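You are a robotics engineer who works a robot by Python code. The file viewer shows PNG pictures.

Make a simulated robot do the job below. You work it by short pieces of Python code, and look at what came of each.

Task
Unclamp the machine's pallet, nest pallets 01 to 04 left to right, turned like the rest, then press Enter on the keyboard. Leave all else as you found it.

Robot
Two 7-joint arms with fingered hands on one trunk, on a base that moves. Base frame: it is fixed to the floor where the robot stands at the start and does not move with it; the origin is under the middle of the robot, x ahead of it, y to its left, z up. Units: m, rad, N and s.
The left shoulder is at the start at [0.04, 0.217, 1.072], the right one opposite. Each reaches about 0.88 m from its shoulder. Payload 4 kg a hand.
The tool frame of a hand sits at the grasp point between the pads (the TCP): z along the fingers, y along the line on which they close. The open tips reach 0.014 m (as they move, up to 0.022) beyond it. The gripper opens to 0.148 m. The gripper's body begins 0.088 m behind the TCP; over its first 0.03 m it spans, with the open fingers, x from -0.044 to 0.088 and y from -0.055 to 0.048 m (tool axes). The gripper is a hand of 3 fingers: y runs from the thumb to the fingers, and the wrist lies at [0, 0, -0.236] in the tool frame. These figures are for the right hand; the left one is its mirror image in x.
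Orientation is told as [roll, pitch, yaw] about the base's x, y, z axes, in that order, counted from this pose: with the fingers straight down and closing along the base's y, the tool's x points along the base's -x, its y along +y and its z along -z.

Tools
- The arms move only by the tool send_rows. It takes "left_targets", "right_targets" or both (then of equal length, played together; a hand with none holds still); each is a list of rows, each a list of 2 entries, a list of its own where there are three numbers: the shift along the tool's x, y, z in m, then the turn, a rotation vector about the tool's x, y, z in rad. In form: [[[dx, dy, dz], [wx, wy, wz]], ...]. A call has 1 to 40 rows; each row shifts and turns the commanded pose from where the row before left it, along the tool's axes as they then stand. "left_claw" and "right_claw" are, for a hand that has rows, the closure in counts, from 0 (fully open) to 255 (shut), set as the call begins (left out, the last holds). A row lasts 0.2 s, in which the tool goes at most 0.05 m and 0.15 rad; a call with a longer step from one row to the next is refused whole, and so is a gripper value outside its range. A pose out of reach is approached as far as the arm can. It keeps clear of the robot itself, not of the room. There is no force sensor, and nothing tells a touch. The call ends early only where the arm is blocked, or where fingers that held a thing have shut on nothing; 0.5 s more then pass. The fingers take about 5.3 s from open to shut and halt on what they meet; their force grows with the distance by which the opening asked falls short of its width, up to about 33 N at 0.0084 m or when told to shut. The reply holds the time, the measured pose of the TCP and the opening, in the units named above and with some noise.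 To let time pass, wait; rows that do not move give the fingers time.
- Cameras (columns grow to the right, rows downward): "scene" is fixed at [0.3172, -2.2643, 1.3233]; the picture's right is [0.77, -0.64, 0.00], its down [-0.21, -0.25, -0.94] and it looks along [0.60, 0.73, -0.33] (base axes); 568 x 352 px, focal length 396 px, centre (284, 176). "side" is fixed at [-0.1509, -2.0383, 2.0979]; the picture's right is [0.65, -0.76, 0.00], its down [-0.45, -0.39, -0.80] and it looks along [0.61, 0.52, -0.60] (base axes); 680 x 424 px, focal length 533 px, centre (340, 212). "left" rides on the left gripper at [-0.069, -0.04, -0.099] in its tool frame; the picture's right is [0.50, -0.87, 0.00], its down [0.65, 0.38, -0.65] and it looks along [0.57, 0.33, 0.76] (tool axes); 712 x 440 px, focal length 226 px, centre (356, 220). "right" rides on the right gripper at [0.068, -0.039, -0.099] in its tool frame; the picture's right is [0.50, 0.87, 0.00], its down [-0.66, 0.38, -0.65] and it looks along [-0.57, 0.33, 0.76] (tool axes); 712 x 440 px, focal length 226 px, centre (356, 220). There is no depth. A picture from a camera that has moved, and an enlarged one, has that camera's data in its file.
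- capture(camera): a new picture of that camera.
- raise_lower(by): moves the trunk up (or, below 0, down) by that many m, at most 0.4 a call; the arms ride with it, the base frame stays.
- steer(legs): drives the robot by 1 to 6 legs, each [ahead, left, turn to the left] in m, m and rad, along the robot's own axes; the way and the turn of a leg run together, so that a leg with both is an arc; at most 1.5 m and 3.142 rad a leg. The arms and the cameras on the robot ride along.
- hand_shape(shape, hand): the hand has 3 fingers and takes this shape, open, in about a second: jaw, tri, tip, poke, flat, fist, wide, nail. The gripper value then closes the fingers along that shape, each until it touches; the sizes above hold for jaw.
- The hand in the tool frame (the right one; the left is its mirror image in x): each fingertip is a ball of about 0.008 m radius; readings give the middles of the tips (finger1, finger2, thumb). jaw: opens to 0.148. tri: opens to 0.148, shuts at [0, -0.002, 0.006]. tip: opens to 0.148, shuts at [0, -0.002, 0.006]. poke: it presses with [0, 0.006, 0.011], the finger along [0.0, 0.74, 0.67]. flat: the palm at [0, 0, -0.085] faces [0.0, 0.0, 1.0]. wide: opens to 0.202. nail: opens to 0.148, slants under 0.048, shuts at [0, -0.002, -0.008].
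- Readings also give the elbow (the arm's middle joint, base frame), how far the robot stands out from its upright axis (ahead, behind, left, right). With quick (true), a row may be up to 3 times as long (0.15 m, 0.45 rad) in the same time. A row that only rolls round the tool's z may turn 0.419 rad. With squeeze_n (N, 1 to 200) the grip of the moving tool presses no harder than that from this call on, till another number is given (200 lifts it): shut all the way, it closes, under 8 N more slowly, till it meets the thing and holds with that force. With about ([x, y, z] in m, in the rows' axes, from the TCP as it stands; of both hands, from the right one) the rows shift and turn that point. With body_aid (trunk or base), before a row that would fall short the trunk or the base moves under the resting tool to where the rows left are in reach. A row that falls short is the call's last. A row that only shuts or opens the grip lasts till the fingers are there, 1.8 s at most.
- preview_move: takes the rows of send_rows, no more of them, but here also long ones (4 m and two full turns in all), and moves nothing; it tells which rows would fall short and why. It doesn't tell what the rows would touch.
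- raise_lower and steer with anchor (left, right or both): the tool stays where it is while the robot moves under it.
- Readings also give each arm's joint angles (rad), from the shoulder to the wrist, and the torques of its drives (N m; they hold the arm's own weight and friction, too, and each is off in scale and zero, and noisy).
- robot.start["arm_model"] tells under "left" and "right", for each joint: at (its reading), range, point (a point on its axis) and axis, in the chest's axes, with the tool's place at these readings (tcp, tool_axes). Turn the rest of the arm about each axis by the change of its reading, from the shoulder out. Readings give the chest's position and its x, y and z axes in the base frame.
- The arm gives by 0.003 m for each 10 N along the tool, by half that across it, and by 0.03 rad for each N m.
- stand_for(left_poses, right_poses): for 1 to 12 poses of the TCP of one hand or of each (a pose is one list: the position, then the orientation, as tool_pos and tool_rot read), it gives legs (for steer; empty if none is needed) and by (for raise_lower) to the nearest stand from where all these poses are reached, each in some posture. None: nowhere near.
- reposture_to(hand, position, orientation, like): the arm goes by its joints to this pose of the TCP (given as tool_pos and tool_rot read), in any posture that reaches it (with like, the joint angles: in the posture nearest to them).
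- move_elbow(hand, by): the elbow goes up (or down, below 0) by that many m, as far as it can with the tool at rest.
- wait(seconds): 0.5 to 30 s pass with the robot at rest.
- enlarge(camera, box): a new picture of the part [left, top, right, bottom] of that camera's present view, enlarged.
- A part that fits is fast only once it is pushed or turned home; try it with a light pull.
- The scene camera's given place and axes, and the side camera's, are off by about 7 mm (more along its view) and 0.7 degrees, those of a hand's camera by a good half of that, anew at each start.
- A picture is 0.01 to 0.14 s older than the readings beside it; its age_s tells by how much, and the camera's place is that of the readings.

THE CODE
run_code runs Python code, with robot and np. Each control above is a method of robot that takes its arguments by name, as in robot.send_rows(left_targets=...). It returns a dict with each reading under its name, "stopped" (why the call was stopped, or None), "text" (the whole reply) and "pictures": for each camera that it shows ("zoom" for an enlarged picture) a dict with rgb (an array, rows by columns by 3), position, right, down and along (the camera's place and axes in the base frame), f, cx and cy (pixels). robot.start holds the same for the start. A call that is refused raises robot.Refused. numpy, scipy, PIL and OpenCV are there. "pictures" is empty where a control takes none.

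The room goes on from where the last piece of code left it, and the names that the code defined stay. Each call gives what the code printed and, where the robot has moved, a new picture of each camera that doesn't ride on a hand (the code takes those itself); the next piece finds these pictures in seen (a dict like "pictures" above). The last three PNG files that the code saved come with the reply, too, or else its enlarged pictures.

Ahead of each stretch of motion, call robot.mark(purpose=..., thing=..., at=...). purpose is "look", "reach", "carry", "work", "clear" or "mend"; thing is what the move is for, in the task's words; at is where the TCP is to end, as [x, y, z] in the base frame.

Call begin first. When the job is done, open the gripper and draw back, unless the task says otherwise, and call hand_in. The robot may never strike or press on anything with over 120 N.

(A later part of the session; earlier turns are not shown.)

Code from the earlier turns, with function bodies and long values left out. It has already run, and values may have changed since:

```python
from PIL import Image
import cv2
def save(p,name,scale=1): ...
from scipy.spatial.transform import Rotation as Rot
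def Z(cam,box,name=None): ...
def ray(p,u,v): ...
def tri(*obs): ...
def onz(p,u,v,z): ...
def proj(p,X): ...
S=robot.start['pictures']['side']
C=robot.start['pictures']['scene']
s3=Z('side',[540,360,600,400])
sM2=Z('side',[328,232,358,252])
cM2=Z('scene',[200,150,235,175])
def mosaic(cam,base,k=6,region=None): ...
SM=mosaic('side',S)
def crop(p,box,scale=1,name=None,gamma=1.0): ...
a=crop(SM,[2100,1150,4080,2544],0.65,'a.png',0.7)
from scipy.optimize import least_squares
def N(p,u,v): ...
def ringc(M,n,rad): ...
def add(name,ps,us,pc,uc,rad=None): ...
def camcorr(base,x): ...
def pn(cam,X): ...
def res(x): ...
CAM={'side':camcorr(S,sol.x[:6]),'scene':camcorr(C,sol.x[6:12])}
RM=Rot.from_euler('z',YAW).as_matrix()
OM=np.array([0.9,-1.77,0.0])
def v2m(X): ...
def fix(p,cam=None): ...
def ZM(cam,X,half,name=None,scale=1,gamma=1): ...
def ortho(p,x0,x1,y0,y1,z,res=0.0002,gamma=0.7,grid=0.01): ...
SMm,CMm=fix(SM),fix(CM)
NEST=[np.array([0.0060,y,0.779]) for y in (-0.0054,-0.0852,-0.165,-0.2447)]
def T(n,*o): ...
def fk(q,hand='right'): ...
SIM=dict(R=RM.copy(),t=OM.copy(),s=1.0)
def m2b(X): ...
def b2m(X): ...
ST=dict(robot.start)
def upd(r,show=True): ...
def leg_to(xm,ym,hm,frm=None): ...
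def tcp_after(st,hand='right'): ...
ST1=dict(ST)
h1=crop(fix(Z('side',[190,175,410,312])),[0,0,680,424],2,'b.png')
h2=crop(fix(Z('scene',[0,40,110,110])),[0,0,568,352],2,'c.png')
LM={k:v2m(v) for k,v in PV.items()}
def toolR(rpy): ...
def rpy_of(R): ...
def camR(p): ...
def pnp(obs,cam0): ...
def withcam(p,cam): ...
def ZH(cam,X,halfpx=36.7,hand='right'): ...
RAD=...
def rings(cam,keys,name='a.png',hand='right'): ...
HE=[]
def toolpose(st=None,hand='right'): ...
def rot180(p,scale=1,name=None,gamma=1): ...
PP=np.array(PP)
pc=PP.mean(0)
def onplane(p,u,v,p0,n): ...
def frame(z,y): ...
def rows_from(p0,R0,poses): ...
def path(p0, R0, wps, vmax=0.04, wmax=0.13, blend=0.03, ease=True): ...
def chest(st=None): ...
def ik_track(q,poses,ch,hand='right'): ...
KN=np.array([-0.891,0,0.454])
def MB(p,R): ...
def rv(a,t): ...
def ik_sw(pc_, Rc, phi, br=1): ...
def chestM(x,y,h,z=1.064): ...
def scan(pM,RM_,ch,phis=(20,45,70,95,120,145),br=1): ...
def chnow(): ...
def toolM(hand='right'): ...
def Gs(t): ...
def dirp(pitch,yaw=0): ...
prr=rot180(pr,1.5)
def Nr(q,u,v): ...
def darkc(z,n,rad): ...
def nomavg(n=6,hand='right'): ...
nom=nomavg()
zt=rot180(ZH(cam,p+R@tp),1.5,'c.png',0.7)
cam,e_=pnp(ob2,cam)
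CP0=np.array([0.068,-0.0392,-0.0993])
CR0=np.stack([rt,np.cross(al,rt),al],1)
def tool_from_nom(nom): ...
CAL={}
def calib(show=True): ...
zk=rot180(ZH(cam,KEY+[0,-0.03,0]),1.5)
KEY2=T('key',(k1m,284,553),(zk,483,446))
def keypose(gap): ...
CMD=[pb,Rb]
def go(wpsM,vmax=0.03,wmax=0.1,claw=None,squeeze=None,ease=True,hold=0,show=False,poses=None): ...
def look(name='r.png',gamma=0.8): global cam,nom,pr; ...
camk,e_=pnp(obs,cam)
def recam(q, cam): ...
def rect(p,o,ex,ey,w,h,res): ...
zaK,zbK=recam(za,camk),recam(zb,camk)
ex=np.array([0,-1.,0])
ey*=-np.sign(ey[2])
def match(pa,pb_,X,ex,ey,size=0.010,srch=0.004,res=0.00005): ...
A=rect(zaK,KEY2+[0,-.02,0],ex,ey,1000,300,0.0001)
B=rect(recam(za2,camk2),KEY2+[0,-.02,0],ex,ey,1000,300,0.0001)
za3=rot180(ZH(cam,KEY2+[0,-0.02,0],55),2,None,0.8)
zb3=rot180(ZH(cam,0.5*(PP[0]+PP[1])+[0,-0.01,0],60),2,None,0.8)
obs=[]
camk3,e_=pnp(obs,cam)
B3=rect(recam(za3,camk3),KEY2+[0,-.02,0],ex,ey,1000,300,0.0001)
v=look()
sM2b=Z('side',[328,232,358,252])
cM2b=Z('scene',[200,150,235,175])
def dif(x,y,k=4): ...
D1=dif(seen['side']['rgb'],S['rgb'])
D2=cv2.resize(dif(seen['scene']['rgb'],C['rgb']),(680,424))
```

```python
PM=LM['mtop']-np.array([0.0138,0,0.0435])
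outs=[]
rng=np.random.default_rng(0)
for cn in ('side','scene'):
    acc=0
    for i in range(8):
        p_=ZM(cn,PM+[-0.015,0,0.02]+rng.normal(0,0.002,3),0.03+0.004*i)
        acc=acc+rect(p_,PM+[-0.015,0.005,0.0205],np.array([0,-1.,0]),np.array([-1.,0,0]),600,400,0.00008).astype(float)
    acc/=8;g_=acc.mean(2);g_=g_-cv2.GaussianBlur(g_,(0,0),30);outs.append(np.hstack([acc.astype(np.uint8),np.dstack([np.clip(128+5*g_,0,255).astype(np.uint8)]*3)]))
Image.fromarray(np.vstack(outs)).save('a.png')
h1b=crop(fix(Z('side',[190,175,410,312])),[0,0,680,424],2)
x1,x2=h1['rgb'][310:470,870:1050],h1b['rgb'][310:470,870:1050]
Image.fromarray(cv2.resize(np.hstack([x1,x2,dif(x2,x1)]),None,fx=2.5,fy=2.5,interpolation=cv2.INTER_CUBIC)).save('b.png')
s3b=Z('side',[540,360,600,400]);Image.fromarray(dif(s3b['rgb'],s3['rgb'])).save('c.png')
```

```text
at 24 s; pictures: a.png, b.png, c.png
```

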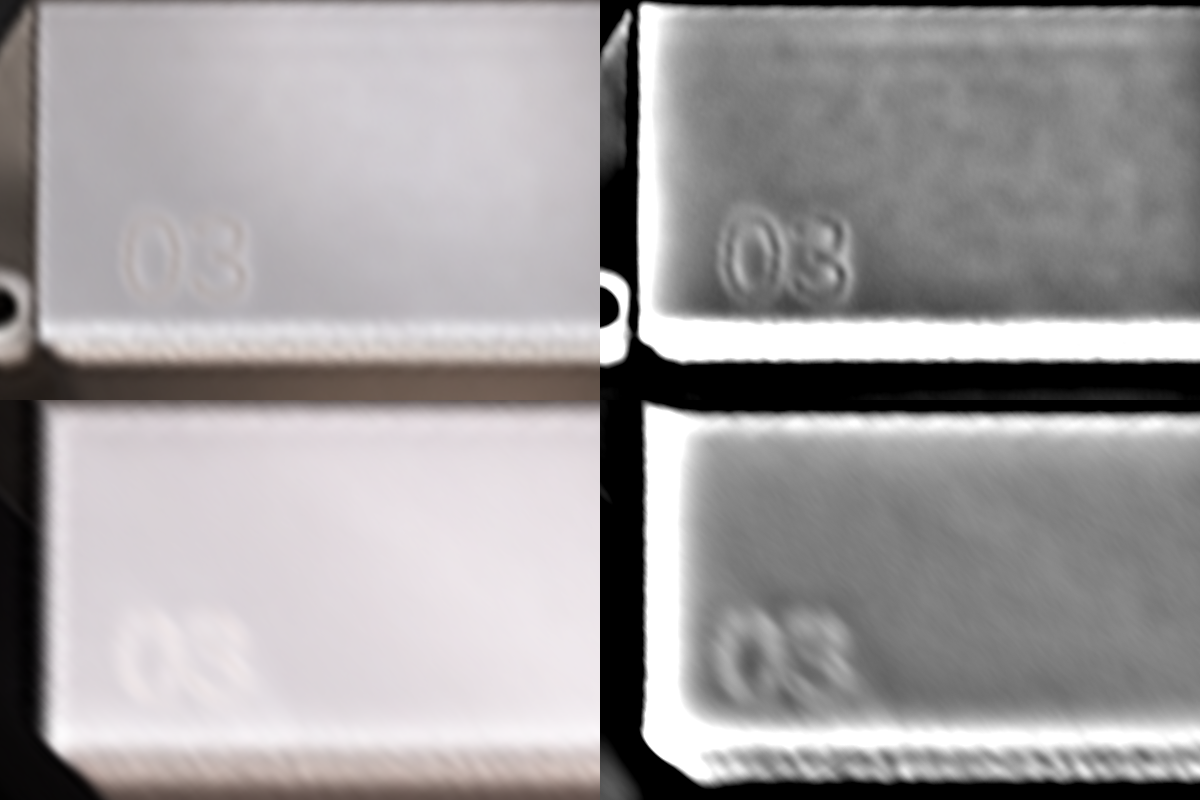

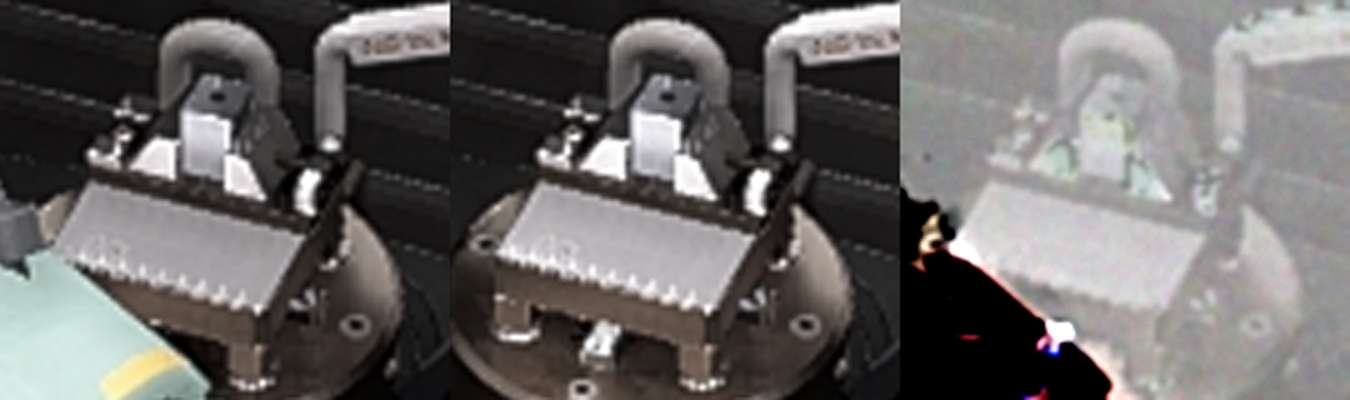

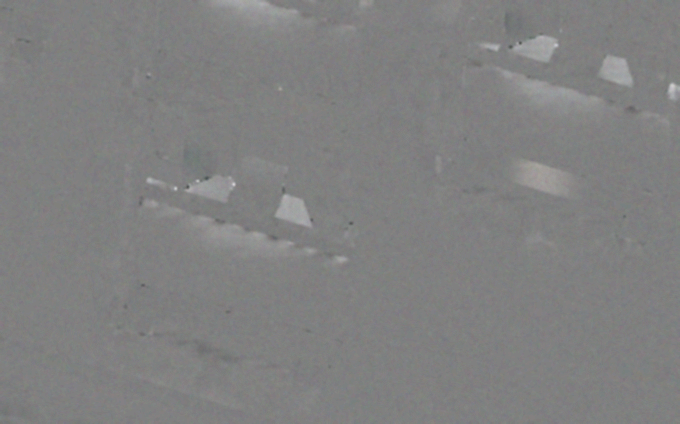

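```python
Sv=withcam(S,CAM['side'])
for u,v_ in [(0,218),(20,255),(35,290),(47,313),(65,330),(77,355)]: print(onplane(Sv,u,v_,np.zeros(3),np.array([0,1.,0])))
print(T('white stop',(v,585,30),(recam(prr,HE[1]['cam']),657,121)))
calib()
G0=frame([0,0,-1],[1,0,0])
wp=[(np.array([-0.268,0.31,0.72]),frame(dirp(68,5),[1,0,0])),(np.array([-0.225,0.35,0.93]),G0)]
ps=path(CMD[0],CMD[1],[MB(*w) for w in wp],0.03,0.08)
print(robot.preview_move(right_targets=rows_from(CMD[0],CMD[1],ps))['text'])
print(ik_track(ST['right_joint angles'],ps,chest())[-1])
```

```text
[0.2437 0.     0.8569]
[0.2504 0.     0.6638]
[0.2441 0.     0.4694]
[0.2471 0.     0.3238]
[0.2832 0.     0.1786]
[ 0.2846  0.     -0.0042]
white stop [-0.155  -0.0902  0.7392] [1.2 1.2]
[-0.155  -0.0902  0.7392]
x [ 0.0074 -0.0079  0.0039  0.0088 -0.009   0.0018  0.002   0.0074  0.0031  0.001  -0.001   0.0002  0.0006]
sd [0.0028 0.0013 0.0014 0.001  0.0015 0.0005 0.0004 0.0008 0.0011 0.0018 0.0023 0.0008 0.0007]
[[-0.7  0.   0.8  1.3 -0.3 -0.9]
 [-0.6 -1.1 -0.6 -0.4 -1.4  1.5]
 [ 0.6 -0.5  1.3  0.9  4.8 -1.4]] [ 1.8  2.7 -1.8 -0.4  1.7]
every row is in reach
right fingertips at the last pose, as now bent (base frame): [[0.571, -1.492, 0.97], [0.582, -1.524, 0.97], [0.568, -1.511, 0.932]]
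(array([ 1.8913,  0.7336, -1.7015,  1.8325,  2.4546, -1.9444,  1.7081]), np.float64(0.0003492776159628513), array([-0.3841,  0.1177,  1.1537]))
at 24 s; pictures: scene, side
```

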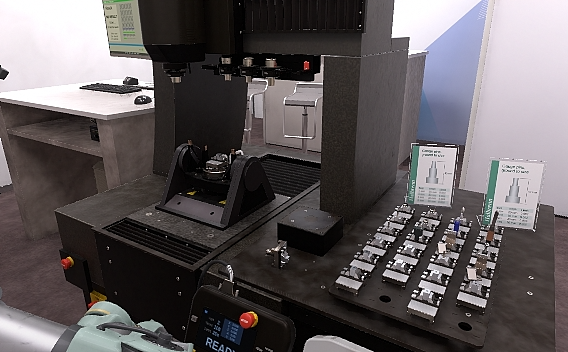

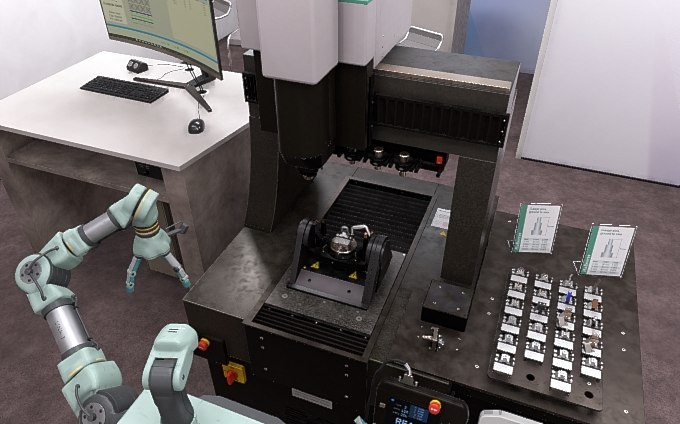

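```python
print(T('tray',(zk,590,567),(zaK,955,870)),onplane(zk,625,598,np.array([0,0.30,0]),np.array([0,1.,0])))
robot.mark(purpose='reach',thing='pallet 04',at=m2b([-0.075,-0.03,0.93]).tolist())
r=go(wp,vmax=0.03,wmax=0.08)
upd(robot.hand_shape(shape='jaw',hand='right'),False)
def drive(*stands):
    legs=[];frm=None
    for s_ in stands:
        l,frm=leg_to(*s_,frm=frm);legs.append(l)
    x0,y0,h0=ST['robot x, y, heading']
    r=upd(robot.steer(legs=legs))
    x1,y1,h1_=ST['robot x, y, heading'];Rz=rv([0,0,1],h1_-h0)
    CMD[:]=Rz@(CMD[0]-[x0,y0,0])+[x1,y1,0],Rz@CMD[1]
    p,R=toolpose();print('base M',b2m([x1,y1,0.8]),'tool-cmd',(p-CMD[0])*1000,Rot.from_matrix(R@CMD[1].T).as_rotvec())
    return r
r=drive((-0.555,0.17,0))
v=look()
```

```text
tray [-0.2363  0.2937  0.5905] [0.2 0.2]
[-0.2363  0.2937  0.5905] [-0.2454  0.3     0.5944]
rows 13 t 26.7 stopped None err mm [0.6 1.4 0.1] rot [0.0008 0.0004 0.0022] q [1.906, 0.744, -1.71, 1.852, 2.456, -1.932, 1.707] gap 0.0001 tips [[0.0171, 0.009, -0.0328], [-0.0172, 0.0087, -0.032], [-0.0003, -0.0001, 0.0063]] tq [15.97, -2.49, 5.93, -1.87, 0.16, 0.03, 0.07]
t: 30.6
left_tool_pos: [0.5807, -1.3264, 1.1125]
left_tool_rot: [0.001, 0.002, 0.332]
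left_finger_gap: 0.1479
left_shape: jaw
left_fingertips: [[-0.0703, 0.0406, 0.0062], [0.0715, 0.0408, 0.0055], [-0.0001, -0.0823, 0.0063]]
left_joint angles: [2.358, 0.991, -1.751, 1.717, -2.126, 2.604, -1.845]
left_joint torques: [11.36, -6.29, 7.58, -1.91, 0.04, 0.06, 0.18]
left_elbow: [0.3405, -1.239, 1.2281]
right_tool_pos: [0.8285, -1.827, 0.9381]
right_tool_rot: [0.002, 0.001, -1.226]
right_finger_gap: 0.1474
right_shape: jaw
right_fingertips: [[0.0716, 0.041, 0.0059], [-0.0713, 0.0406, 0.006], [0.0007, -0.0814, 0.0065]]
right_joint angles: [1.908, 0.745, -1.712, 1.854, 2.456, -1.93, 1.709]
right_joint torques: [15.88, -2.19, 5.9, -1.03, 0.12, 0.08, 0.05]
right_elbow: [0.7564, -2.1014, 1.1653]
trunk travel left (down, up): [-0.242, 0.263]
robot x, y, heading: [0.3171, -1.788, 0.334]
stands out: [0.529, 0.276, 0.578, 0.511]
chest position: [0.318, -1.7844, 1.072]
chest axes: [[0.9453, 0.3263, -0.0043], [-0.3263, 0.9453, 0.0001], [0.0041, 0.0013, 1.0]]
base M [-0.5556  0.1686  0.7908] tool-cmd [-1.9647  0.025   0.292 ] [ 0.0016 -0.0021 -0.0018]
nom-cmd mm [-2.5  0.4  1.7] [ 0.0016  0.0002 -0.0033]
at 31 s; pictures: scene, side, r.png
```

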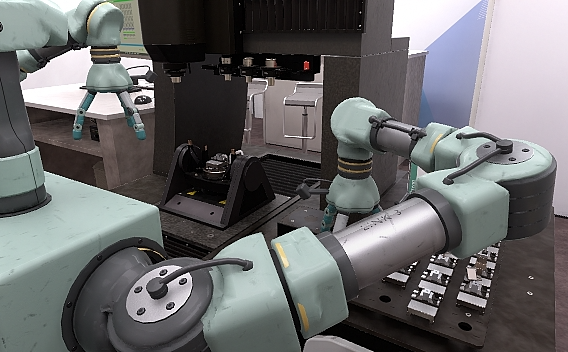

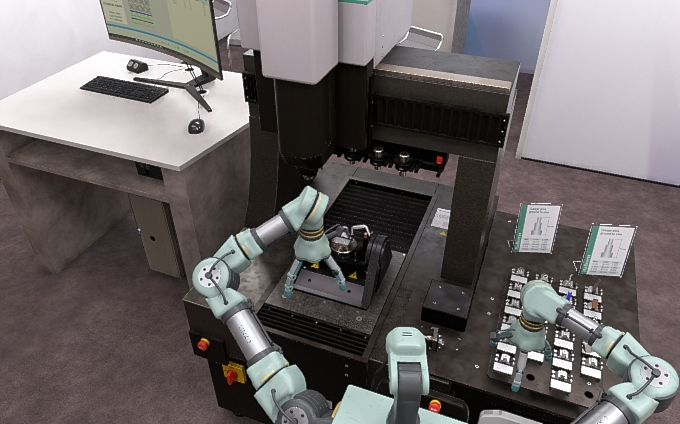

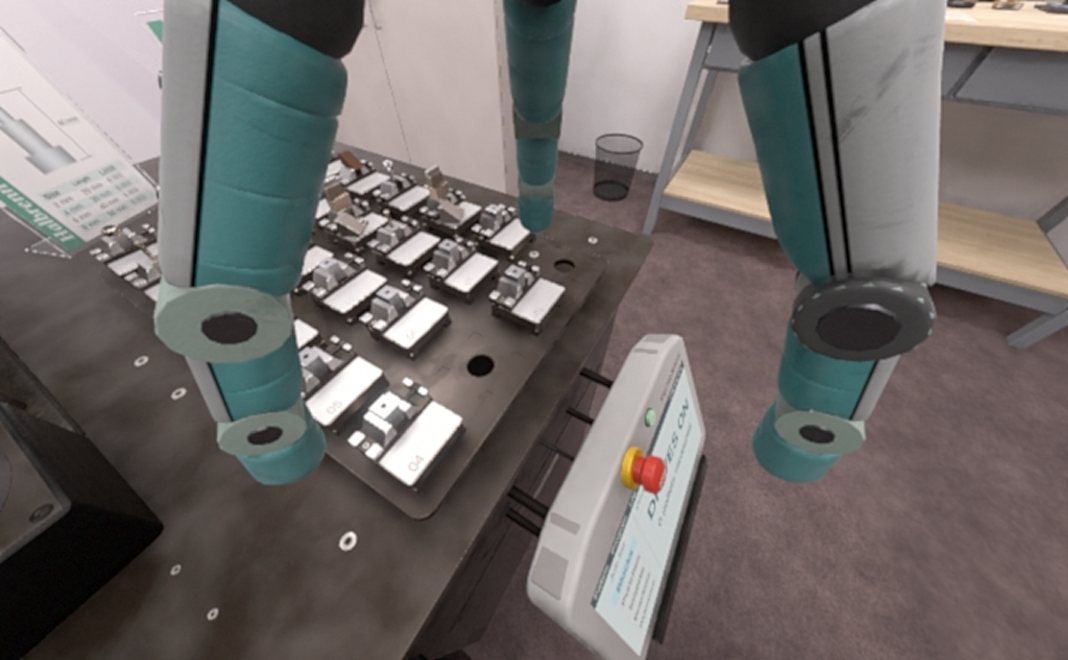

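```python
n8=ringc(SM,N(a,1077.5,857.5),24);LM['t8']=onz(SMm,SM['cx']+SM['f']*n8[0],SM['cy']+SM['f']*n8[1],LM['t1'][2]);RAD['t8']=.0055
for k,uv in (('t9',(266.5,566.5)),('t10',(280.5,527.5))):
    n8=ringc(SM,N(a,*uv),10);LM[k]=onz(SMm,SM['cx']+SM['f']*n8[0],SM['cy']+SM['f']*n8[1],LM['t1'][2]);RAD[k]=.003
print(LM['t8'],LM['t9'],LM['t10'])
pk={'t1':(348,541),'t2':(178,393),'t3':(141,360),'t6':(175,570),'t7':(212,614),'n1':(534,254),'t8':(593,240)}
camp=cam
cam,e_=pnp([(LM[k],Nr(v,*uv)) for k,uv in pk.items()],cam)
ob=rings(cam,list(pk));cam,e_=pnp(ob,cam);print((cam[0]-camp[0])*1000,Rot.from_matrix(cam[1]@camp[1].T).as_rotvec(),e_.round(1).tolist())
HE.append(dict(st=dict(ST),nom=nom,cam=cam,cmd=tuple(CMD)))
p,R=toolM()
hs=ZM('side',p+[0,0,0.03],0.11,'b.png',2,0.8);print(proj(hs,p+np.array(ST['right_fingertips'])@R.T))
hc=ZM('scene',p+[0,0,0.15],0.17,'c.png',2.4,0.8);print(proj(hc,[p-0.236*R[:,2],p-0.088*R[:,2],cam[0]]),hc['f']/((p-0.236*R[:,2]-hc['position'])@hc['along']))
```

```text
[ 0.0147 -0.3516  0.7457] [0.0607 0.2627 0.7457] [0.1059 0.2626 0.7457]
[0.4481 3.3031 0.0254] [ 0.0027  0.0031 -0.0014] [[0.3, 0.0], [0.1, -0.2], [0.1, -0.2], [-0.1, 0.0], [-0.0, 0.2], [-1.4, -0.0], [0.3, 0.1]]
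[[396.7784 317.0005]
 [944.4491 471.205 ]
 [615.0429 761.8464]]
[[694.2484 213.1971]
 [672.6241 562.9408]
 [473.7676 543.5904]] 2597.0955069778634
at 31 s; pictures: a.png, b.png, c.png
```

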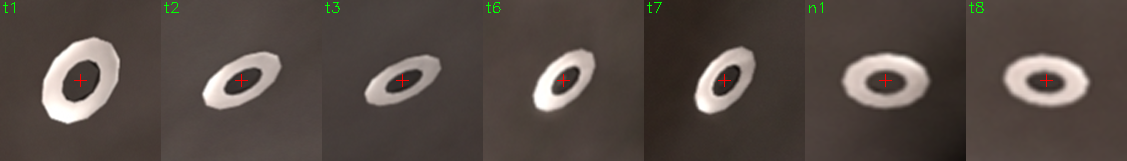

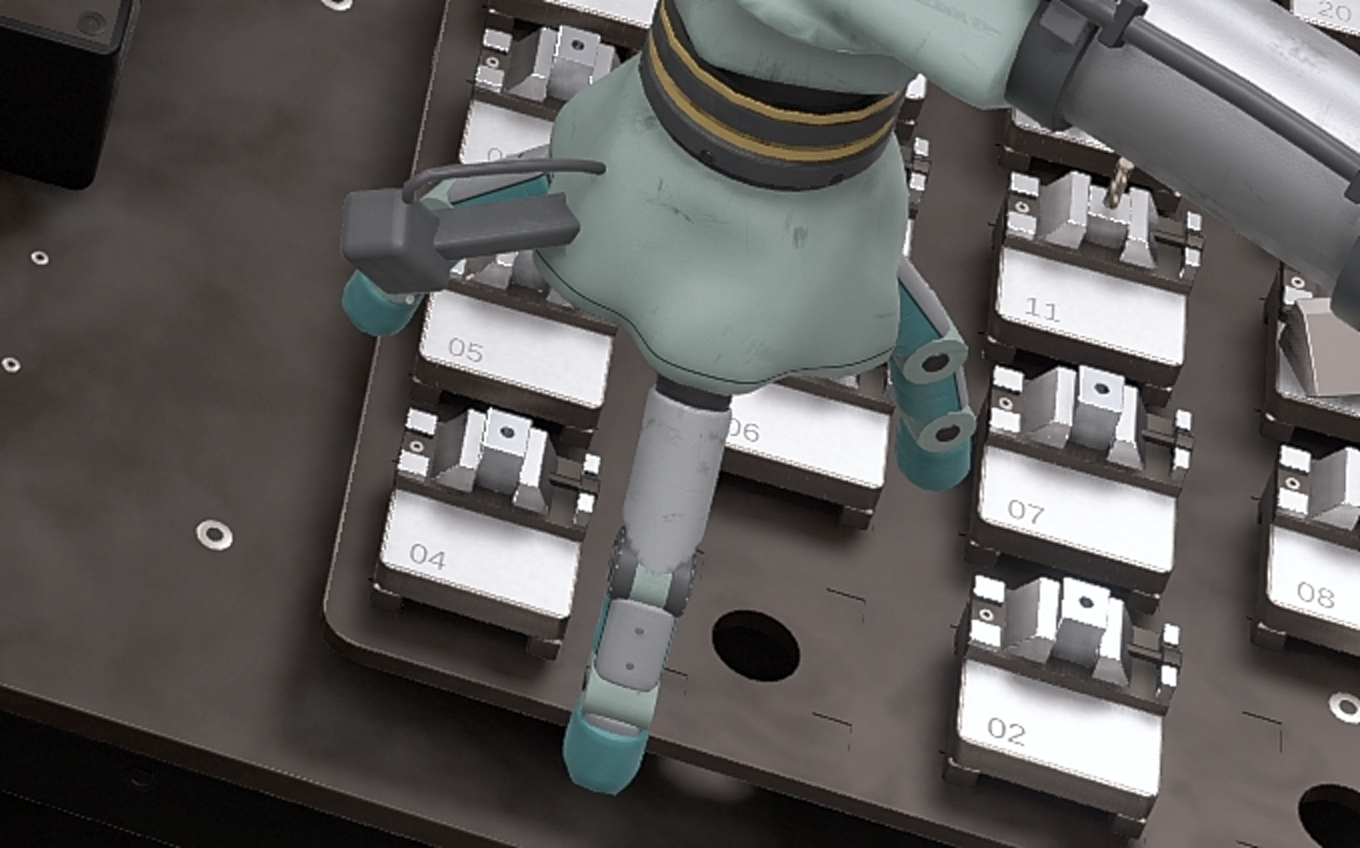

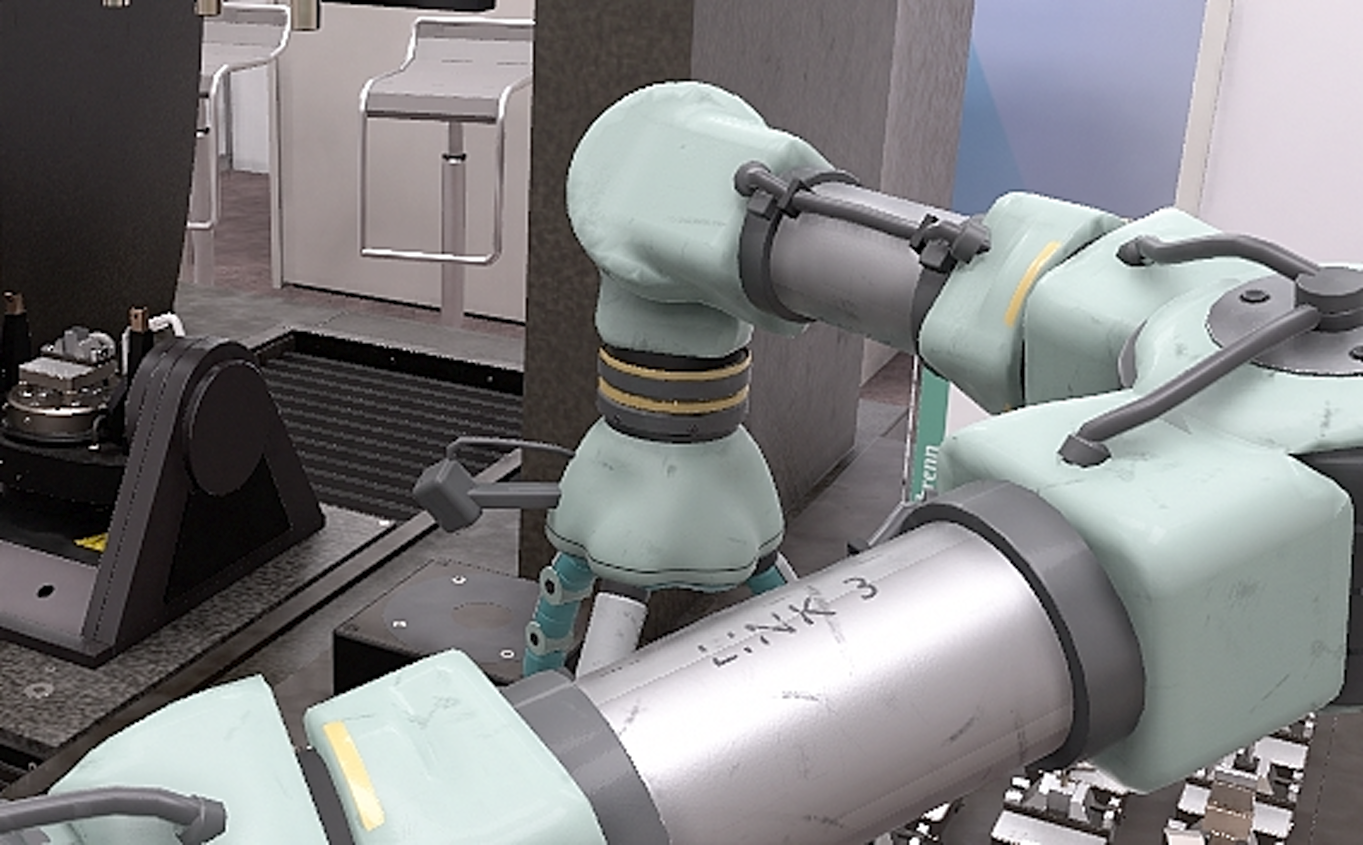

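```python
TOBS=[]  # (cam pose in M, tip in tool frame, picture, uv, sd_m)
t0_=np.array(ST1['right_fingertips'])
TOBS+=[(HE[0]['cam'],t0_[2],h1,(718,769),.001),(HE[0]['cam'],t0_[2],h2,(526,590),.001),(HE[0]['cam'],t0_[0],h1,(324,808),.001)]
t1_=np.array(ST['right_fingertips'])
TOBS+=[(cam,t1_[0],hs,(378,303),.0005),(cam,t1_[1],hs,(934,459),.0005),(cam,t1_[2],hs,(603,763),.0005)]
BEAR=[(np.array([0,0.0005,0.006]),-N(zt,518,338),0.008),(t1_[0],Nr(v,289,455),.015),(t1_[2],Nr(v,789,451),.015),(t1_[1],Nr(v,536,215),.006)]
def tool_from_cam(cm_,cp=None,cr=None):
    cp=CAL['cp'] if cp is None else cp;cr=CAL['cr'] if cr is None else cr
    R=cm_[1]@cr.T;return cm_[0]-R@cp,R
HE[2]['w']=0.25
def calib(show=True):
    def unpack(x):
        Rs=rv([0,0,1],x[0])@RM@Rot.from_rotvec([x[11],x[12],0]).as_matrix();s=1+x[4]
        t=OM+x[1:4]+RM@[0,0,0.8]-s*Rs@[0,0,0.8]
        return Rs,t,s,CP0+x[5:8],CR0@Rot.from_rotvec(x[8:11]).as_matrix()
    def f_(x):
        Rs,t,s,cp,cr=unpack(x);r=[x/np.array([.008,.015,.015,.015,.006,.003,.003,.004,.005,.005,.005,.001,.001])]
        for h_ in HE:
            p1_,R1=tool_from_nom(h_['nom']);p2_,R2=toolpose(h_['st']);p=(p1_+p2_)/2;R=Rot.from_matrix([R1,R2]).mean().as_matrix();w=h_.get('w',1)
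            pm,Rm=tool_from_cam(h_['cam'],cp,cr)
            r+=[w*((p-t)@Rs/s-pm)/0.001,w*Rot.from_matrix(Rs.T@R@Rm.T).as_rotvec()/0.002]
        for cm_,tp,pic,uv,sd in TOBS:
            pm,Rm=tool_from_cam(cm_,cp,cr);X=pm+Rm@tp;r.append((proj(pic,X)[0]-uv)*((X-pic['position'])@pic['along'])/pic['f']/sd)
        for tp,n,sd in BEAR: r.append((pn((cp,cr),tp)-n)/sd)
        return np.concatenate(r)
    s_=least_squares(f_,np.zeros(13),x_scale=0.01)
    Rs,t,s,cp,cr=unpack(s_.x);SIM.update(R=Rs,t=t,s=s);CAL.update(cp=cp,cr=cr)
    if show:
        print('x',s_.x);print('sd',np.sqrt(np.diag(np.linalg.inv(s_.jac.T@s_.jac))));print(s_.fun[13:13+6*len(HE)].reshape(-1,6).round(1),s_.fun[13+6*len(HE):].round(1))
calib()
def drawsph(pic,X,rad=0.008,col=(255,0,0)):
    d_=X-pic['position'];D=np.linalg.norm(d_);F=frame(d_,[0.3,0.2,1]);a_=np.linspace(0,2*np.pi,40)
    rr_=rad*D/np.sqrt(D*D-rad*rad);uv=proj(pic,X+rr_*(np.cos(a_)[:,None]*F[:,0]+np.sin(a_)[:,None]*F[:,1]))
    pic['rgb']=np.ascontiguousarray(pic['rgb']);cv2.polylines(pic['rgb'],[((uv-.5)*16).astype(np.int32)],True,col,1,cv2.LINE_AA,4)
p,R=tool_from_cam(cam);ims=[]
for tp in t1_:
    z_=rot180(ZH(cam,p+R@tp,50),1,None,0.8);drawsph(z_,p+R@tp);ims.append(z_['rgb'][:,120:590])
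Image.fromarray(np.hstack(ims)).save('a.png')
hs2=dict(hs,rgb=hs['rgb'].copy())
for tp in t1_: drawsph(hs2,p+R@tp)
save(hs2,'b.png')
z04=rot180(ZH(cam,NEST[0]+[0,0,0.015],50),2,'c.png',0.8)
```

```text
x [ 0.0038 -0.0055 -0.0002  0.0061 -0.0033  0.0016  0.0027  0.0081  0.0051 -0.0046  0.0013 -0.0003  0.0003]
sd [0.0017 0.001  0.0009 0.0009 0.0018 0.0003 0.0004 0.0005 0.0012 0.0015 0.0016 0.0008 0.0008]
[[-0.8  0.1 -0.4 -0.5  0.3 -0.8]
 [ 0.4 -0.2  0.5  0.8  0.5  0.3]
 [ 0.   0.1  0.4  0.8  2.  -0.5]
 [ 0.3  0.1 -0.2 -1.1 -0.4  0.2]] [-1.6 -1.8 -0.6  0.6  1.3 -0.5  2.   3.  -2.6  1.9 -1.3 -5.2 -0.7  1.6 -1.2  0.6  1.   0.1 -1.4 -1.3]
at 31 s; pictures: a.png, b.png, c.png
```

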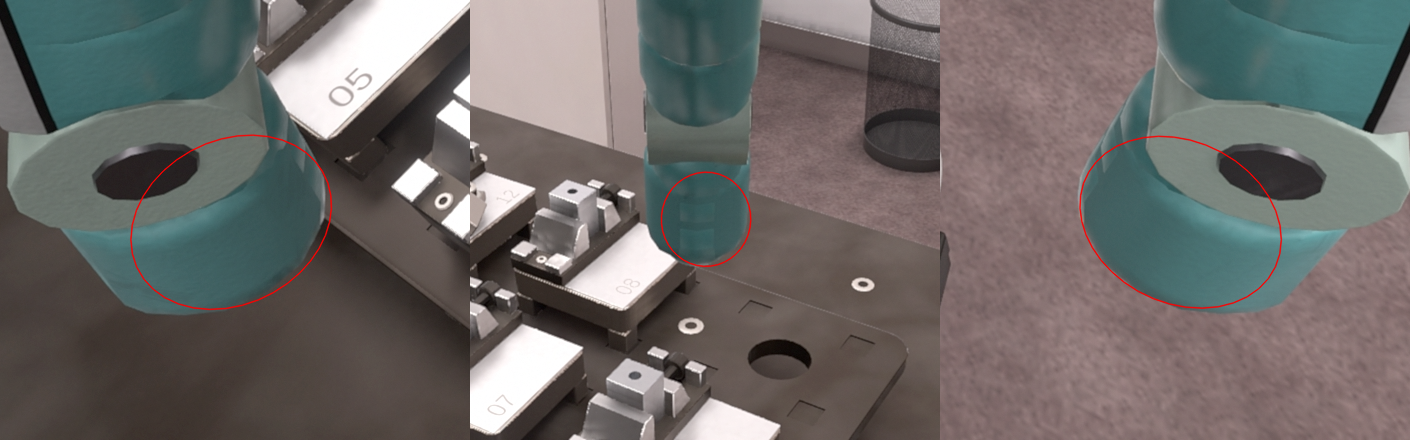

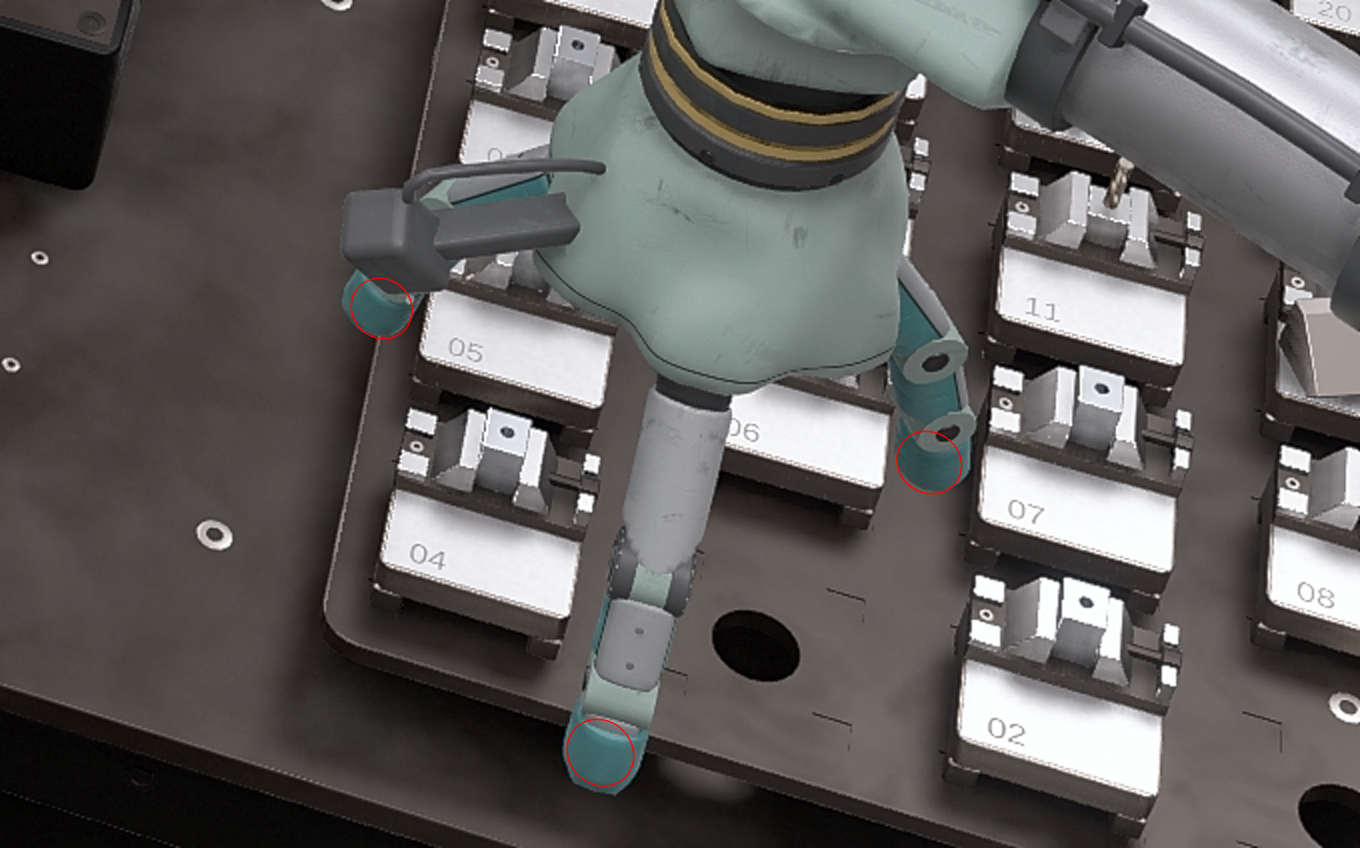

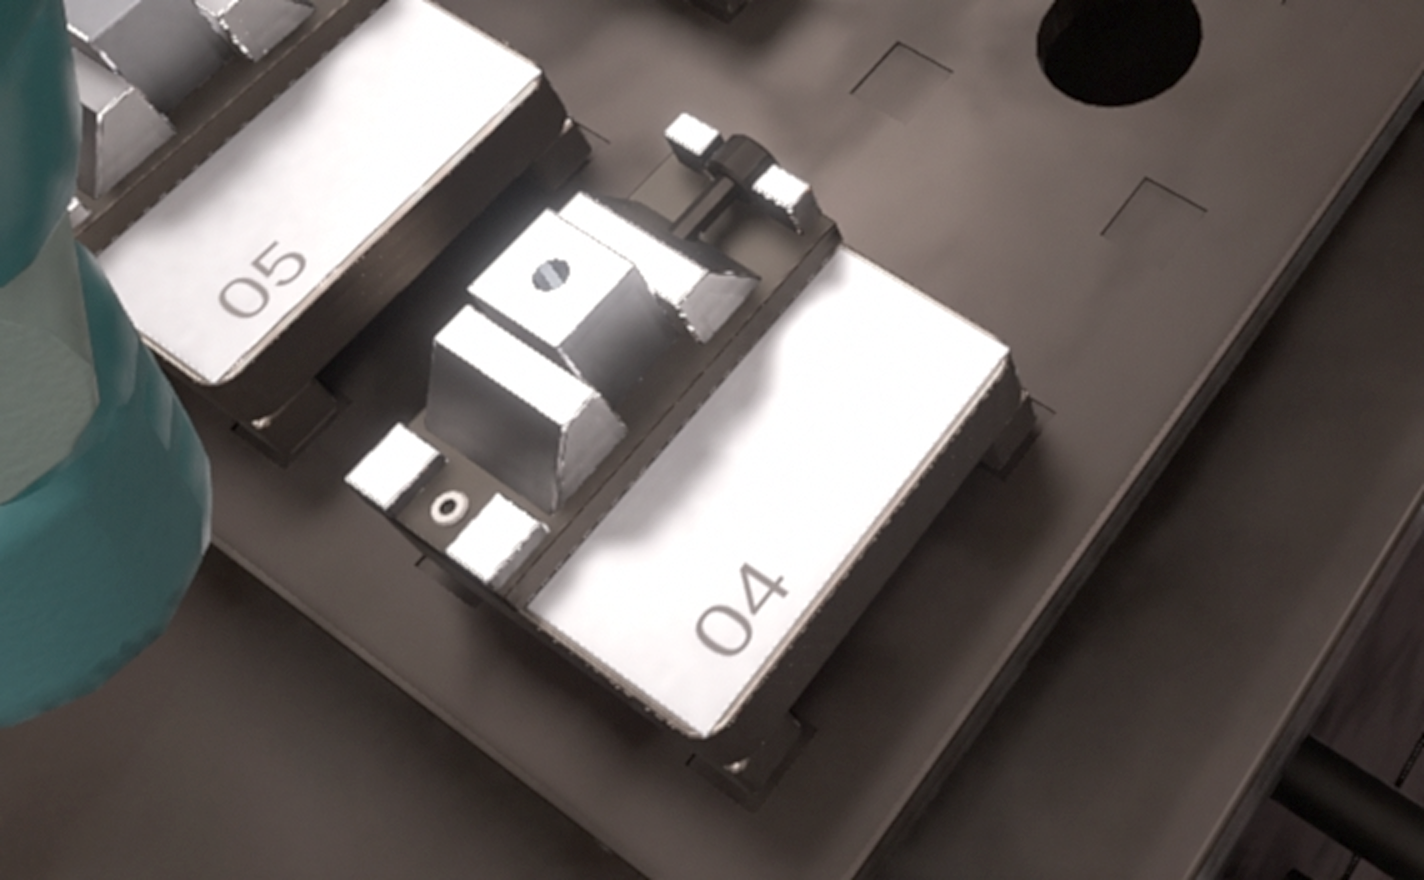

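```python
def seat(i): return NEST[i]-[0,0,0.001]
def grasp_std(tilt=5,cx=-0.004,zt=0.0135):
    R=Gs(tilt);t=np.radians(tilt)
    cen=np.array([cx,0,zt+(0.035+cx)*np.tan(t)])
    return cen-0.006*R[:,2],R
gp,gR=grasp_std();print(gp)
pre=seat(0)+gp+[0,0,0.04]
robot.mark(purpose='reach',thing='pallet 04',at=m2b(seat(0)+gp).tolist())
r=go([(pre+[-0.005,0,0.04],gR),(pre,gR)],vmax=0.012,claw=127)
v=look()
```

```text
[-0.0045  0.      0.0222]
rows 14 t 33.9 stopped None err mm [-2.4  0.1  0.5] rot [ 0.0023  0.004  -0.0001] q [1.66, 0.609, -1.674, 1.627, 2.115, -1.768, 1.567] gap 0.0741 tips [[0.0395, 0.0219, 0.0051], [-0.039, 0.0229, 0.0064], [0.0002, -0.0453, 0.0062]] tq [17.61, -0.48, 5.78, -0.6, -0.03, 0.09, 0.07]
nom-cmd mm [-2.9  2.   1.3] [0.0026 0.0039 0.0014]
at 34 s; pictures: scene, side, r.png
```

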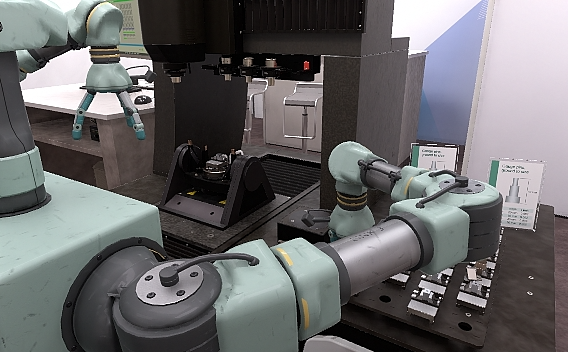

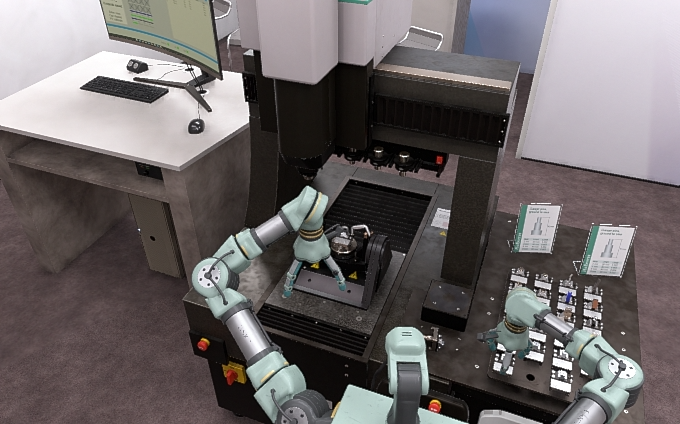

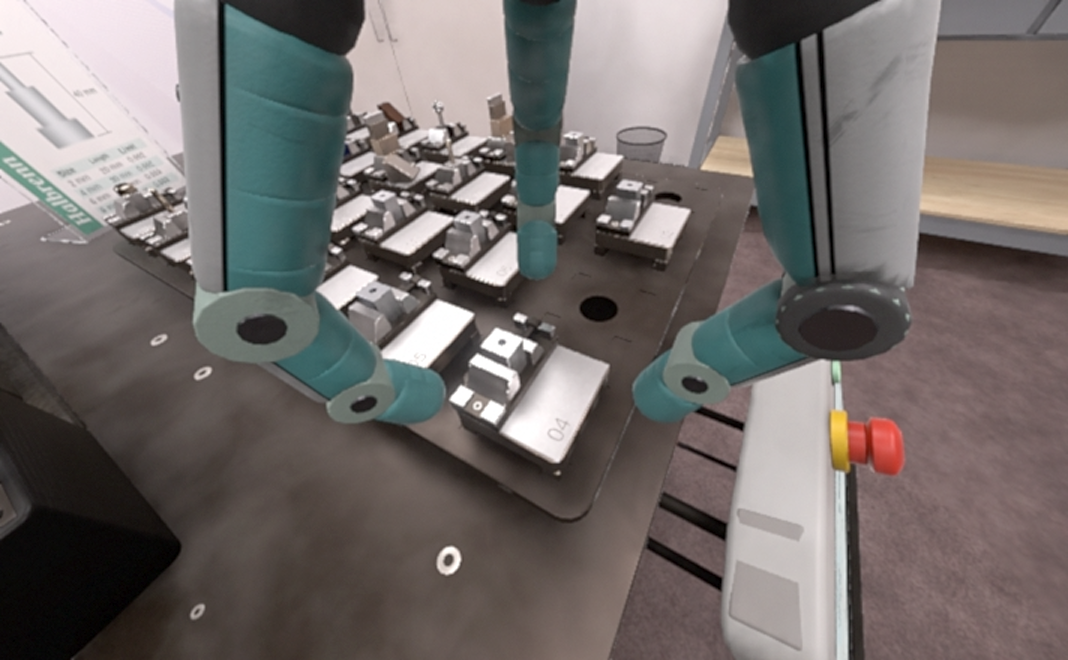

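```python
PF={'hole':(np.array([0.0139,0,0.0435]),0.0021,-1),'screw':(np.array([0.0137,0.0231,0.0265]),0.002,1)}
CIRC={k:(LM[k],RAD[k],1) for k in ['t1','t2','t3','t4','t5','t6','t7','t8','t9','t10','n1','b1','b2','b3','b4']}
for i in range(4):
    CIRC['H%d'%(i+1)]=(NEST[i],0.012,-1)
def circ_on(pic,X,rad,sg,ex=np.array([0,-1.,0]),ey=np.array([-1.,0,0]),srch=0.004):
    res=rad/30;m=int(2*(1.4*rad+srch)/res)//2*2
    im=rect(pic,X,ex,ey,m,m,res);g=np.sqrt(im.astype(np.float32).mean(2)+3);g=cv2.GaussianBlur(g,(0,0),1.2)
    gx=cv2.Sobel(g,cv2.CV_32F,1,0);gy=cv2.Sobel(g,cv2.CV_32F,0,1);mag=np.hypot(gx,gy);k_=1/(mag+0.5*np.percentile(mag,98)+1e-6);gx*=k_;gy*=k_
    best=None;yy,xx=np.mgrid[-41:42,-41:42].astype(np.float32);rr_=np.hypot(xx,yy)+1e-6
    for R_ in np.arange(25,35.1,1):
        w=np.exp(-(rr_-R_)**2/2).astype(np.float32);w/=w.sum()
        sc=-sg*(cv2.matchTemplate(gx,w*xx/rr_,cv2.TM_CCORR)+cv2.matchTemplate(gy,w*yy/rr_,cv2.TM_CCORR))
        _,mx,_,(u,v)=cv2.minMaxLoc(sc)
        if best is None or mx>best[0]:
            du=dv=0
            if 0<u<sc.shape[1]-1 and 0<v<sc.shape[0]-1:
                du=0.5*(sc[v,u-1]-sc[v,u+1])/(sc[v,u-1]+sc[v,u+1]-2*mx);dv=0.5*(sc[v-1,u]-sc[v+1,u])/(sc[v-1,u]+sc[v+1,u]-2*mx)
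            best=(mx,u+du+41,v+dv+41,R_)
    mx,u,v,R_=best
    t=cv2.getRectSubPix(im,(101,101),(float(u),float(v)));t=(255*(t/255.)**0.7).astype(np.uint8);cv2.circle(t,(50,50),int(R_),(255,0,0),1)
    return X+(u-m/2)*res*ex+(v-m/2)*res*ey,mx,R_*res,t
for i in range(4):
    for fk_,(off_,rad,sg) in PF.items():
        X=seat(i)+[0.0798,0,0]+off_
        A_=circ_on(SMm,X,rad,sg,srch=0.002);B_=circ_on(CMm,X,rad,sg,srch=0.002)
        Y,e_=tri((SMm,*proj(SMm,A_[0])[0]),(CMm,*proj(CMm,B_[0])[0]))
        print(i+5,fk_,((Y-X)*1000).round(2),(e_*1000).round(2),round(A_[1],2),round(B_[1],2),round(A_[2]*1000,2))
        CIRC['%s%d'%(fk_[0],i+5)]=(Y,rad,sg)
for i in (1,3):
    X=NEST[i];print('hole',(circ_on(SMm,X,.012,-1)[0]-X)*1000,(circ_on(CMm,X,.012,-1)[0]-X)*1000)
def locate(keys,cam0,thr=0.38,name='a.png',srch=0.006):
    pics={};c_=cam0
    for k in keys:
        q=(CIRC[k][0]-cam0[0])@cam0[1]
        if q[2]>0 and abs(q[0]/q[2])<1.5 and abs(q[1]/q[2])<0.93: pics[k]=ZH(cam0,CIRC[k][0])
    for it,sr in enumerate((srch,0.0015)):
        obs=[];tiles=[]
        for k,pic in pics.items():
            Y,sc,rad,t=circ_on(withcam(pic,c_),*CIRC[k],srch=sr)
            cv2.putText(t,'%s %.2f'%(k,sc),(2,12),0,.4,(0,255,0));tiles.append(t)
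            if sc>thr: obs.append((CIRC[k][0],pn(c_,Y),k))
        c_,e_=pnp(obs,c_)
    print({o[2]:e.round(1).tolist() for o,e in zip(obs,e_)})
    if name: Image.fromarray(np.hstack(tiles)).save(name)
    pm,Rm=tool_from_cam(c_);print('tool true-cmd mm',((pm-b2m(CMD[0]))*1000).round(2),Rot.from_matrix(Rm@CMD[1].T@SIM['R']).as_rotvec().round(4))
    return c_
cam=locate(['t1','t2','t3','t6','H2','h5','h6','s6'],cam)
p,R=tool_from_cam(cam);vv=recam(v,cam)
for nm,uv,ang,sgn in (('f1 dip',(364,403),30,-1),('f1 pip',(261,329),30,-1),('th dip',(694,385),-90,1),('th pip',(839,325),-90,1)):
    a_=np.radians(ang);er=R@[np.cos(a_),np.sin(a_),0];et=R@[-np.sin(a_),np.cos(a_),0]
    X=onplane(vv,*uv,p+sgn*0.0095*et,et)-p;print(nm,X@er,X@R[:,2])
hs=ZM('side',p+[0,0,0.0],0.07,None,2,0.8)
for tp in ST['right_fingertips']: drawsph(hs,p+R@np.array(tp))
save(hs,'b.png')
```

```text
5 hole [ 0.25  0.52 -0.01] [0.05 0.05] 0.64 0.4 1.89
5 screw [ 0.51  0.38 -0.18] [0.01 0.01] 0.59 0.52 2.0
6 hole [ 0.45  0.35 -0.03] [0.07 0.07] 0.63 0.57 1.89
6 screw [0.28 0.13 0.09] [0.03 0.03] 0.57 0.44 1.93
7 hole [ 0.31 -0.07 -0.08] [0.06 0.06] 0.64 0.61 1.89
7 screw [-0.17 -0.26  0.31] [0.01 0.01] 0.58 0.37 2.07
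8 hole [ 0.13 -0.22  0.01] [0.05 0.05] 0.65 0.62 1.89
8 screw [ 0.53 -0.44 -0.03] [0.01 0.01] 0.59 0.43 2.0
hole [0.2028 0.0815 0.    ] [-0.1594 -0.1041  0.    ]
hole [0.2401 0.0607 0.    ] [-0.1472  0.0232  0.    ]
{'t1': [0.4, 0.2], 't2': [0.1, -0.3], 't3': [0.2, -0.1], 't6': [0.1, 0.5], 'H2': [-3.6, 0.7], 'h5': [0.0, -1.3], 'h6': [0.3, -1.3], 's6': [-0.3, 1.1]}
tool true-cmd mm [-2.58  1.56  1.41] [0.0015 0.0032 0.0015]
f1 dip 0.05772795342900426 -0.014870440809382988
f1 pip 0.06344495088138356 -0.046507887868021854
th dip 0.04945414362368902 -0.016282948869427976
th pip 0.06315183803078896 -0.047207325367428346
at 34 s; pictures: a.png, b.png
```

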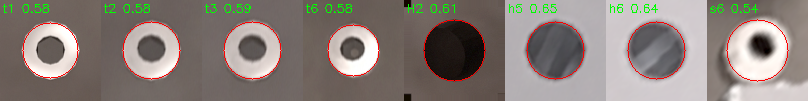

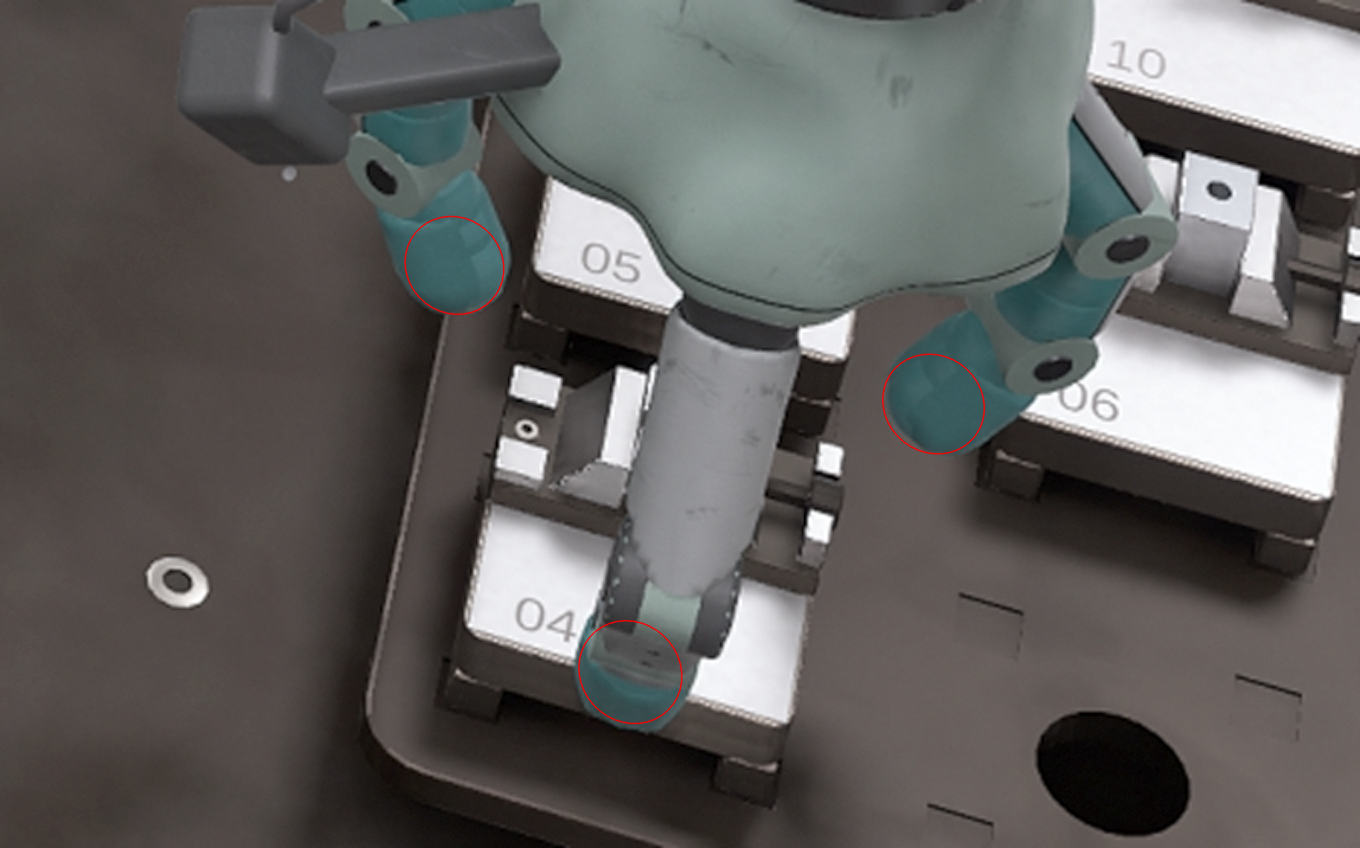

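```python
def sync(cam):
    HE.append(dict(st=dict(ST),nom=nom,cam=cam,cmd=tuple(CMD)))
    CMD[:]=MB(*tool_from_cam(cam))
sync(cam)
cam_pre=cam;z04pre=[ZH(cam,seat(0)+[0,0,0.025],75)]
def grip(claw,squeeze=None,n=1): return go(None,claw=claw,squeeze=squeeze,poses=[tuple(CMD)]*n)
gp,gR=grasp_std(8,-0.004,0.0143);print(gp)
robot.mark(purpose='reach',thing='pallet 04',at=m2b(seat(0)+gp).tolist())
r=go([(seat(0)+gp+[0,0,0.024],gR),(seat(0)+gp,gR)],vmax=0.008)
r=grip(255,25)
v=look()
```

```text
[-0.0048  0.      0.0246]
rows 7 t 35.6 stopped None err mm [ 0.9 -1.3 -0.9] rot [ 0.0033 -0.0026 -0.0021] q [1.576, 0.63, -1.67, 1.679, 1.944, -1.677, 1.581] gap 0.0741 tips [[0.0395, 0.0219, 0.0051], [-0.039, 0.0229, 0.0064], [0.0002, -0.0453, 0.0062]] tq [17.43, -0.64, 6.24, -0.06, -0.11, 0.13, 0.0]
rows 1 t 37.6 stopped None err mm [-1.5 -0.8 -1.6] rot [ 0.0033  0.0004 -0.0021] q [1.573, 0.632, -1.672, 1.681, 1.944, -1.677, 1.581] gap 0.0488 tips [[0.0321, 0.0144, 0.005], [-0.0321, 0.0141, 0.0053], [0.0007, -0.0222, 0.0044]] tq [19.69, -0.17, 7.25, -1.29, -0.71, 0.07, 0.01]
nom-cmd mm [-1.7 -0.2 -1.8] [ 0.0019 -0.0006 -0.002 ]
at 38 s; pictures: scene, side, r.png
```

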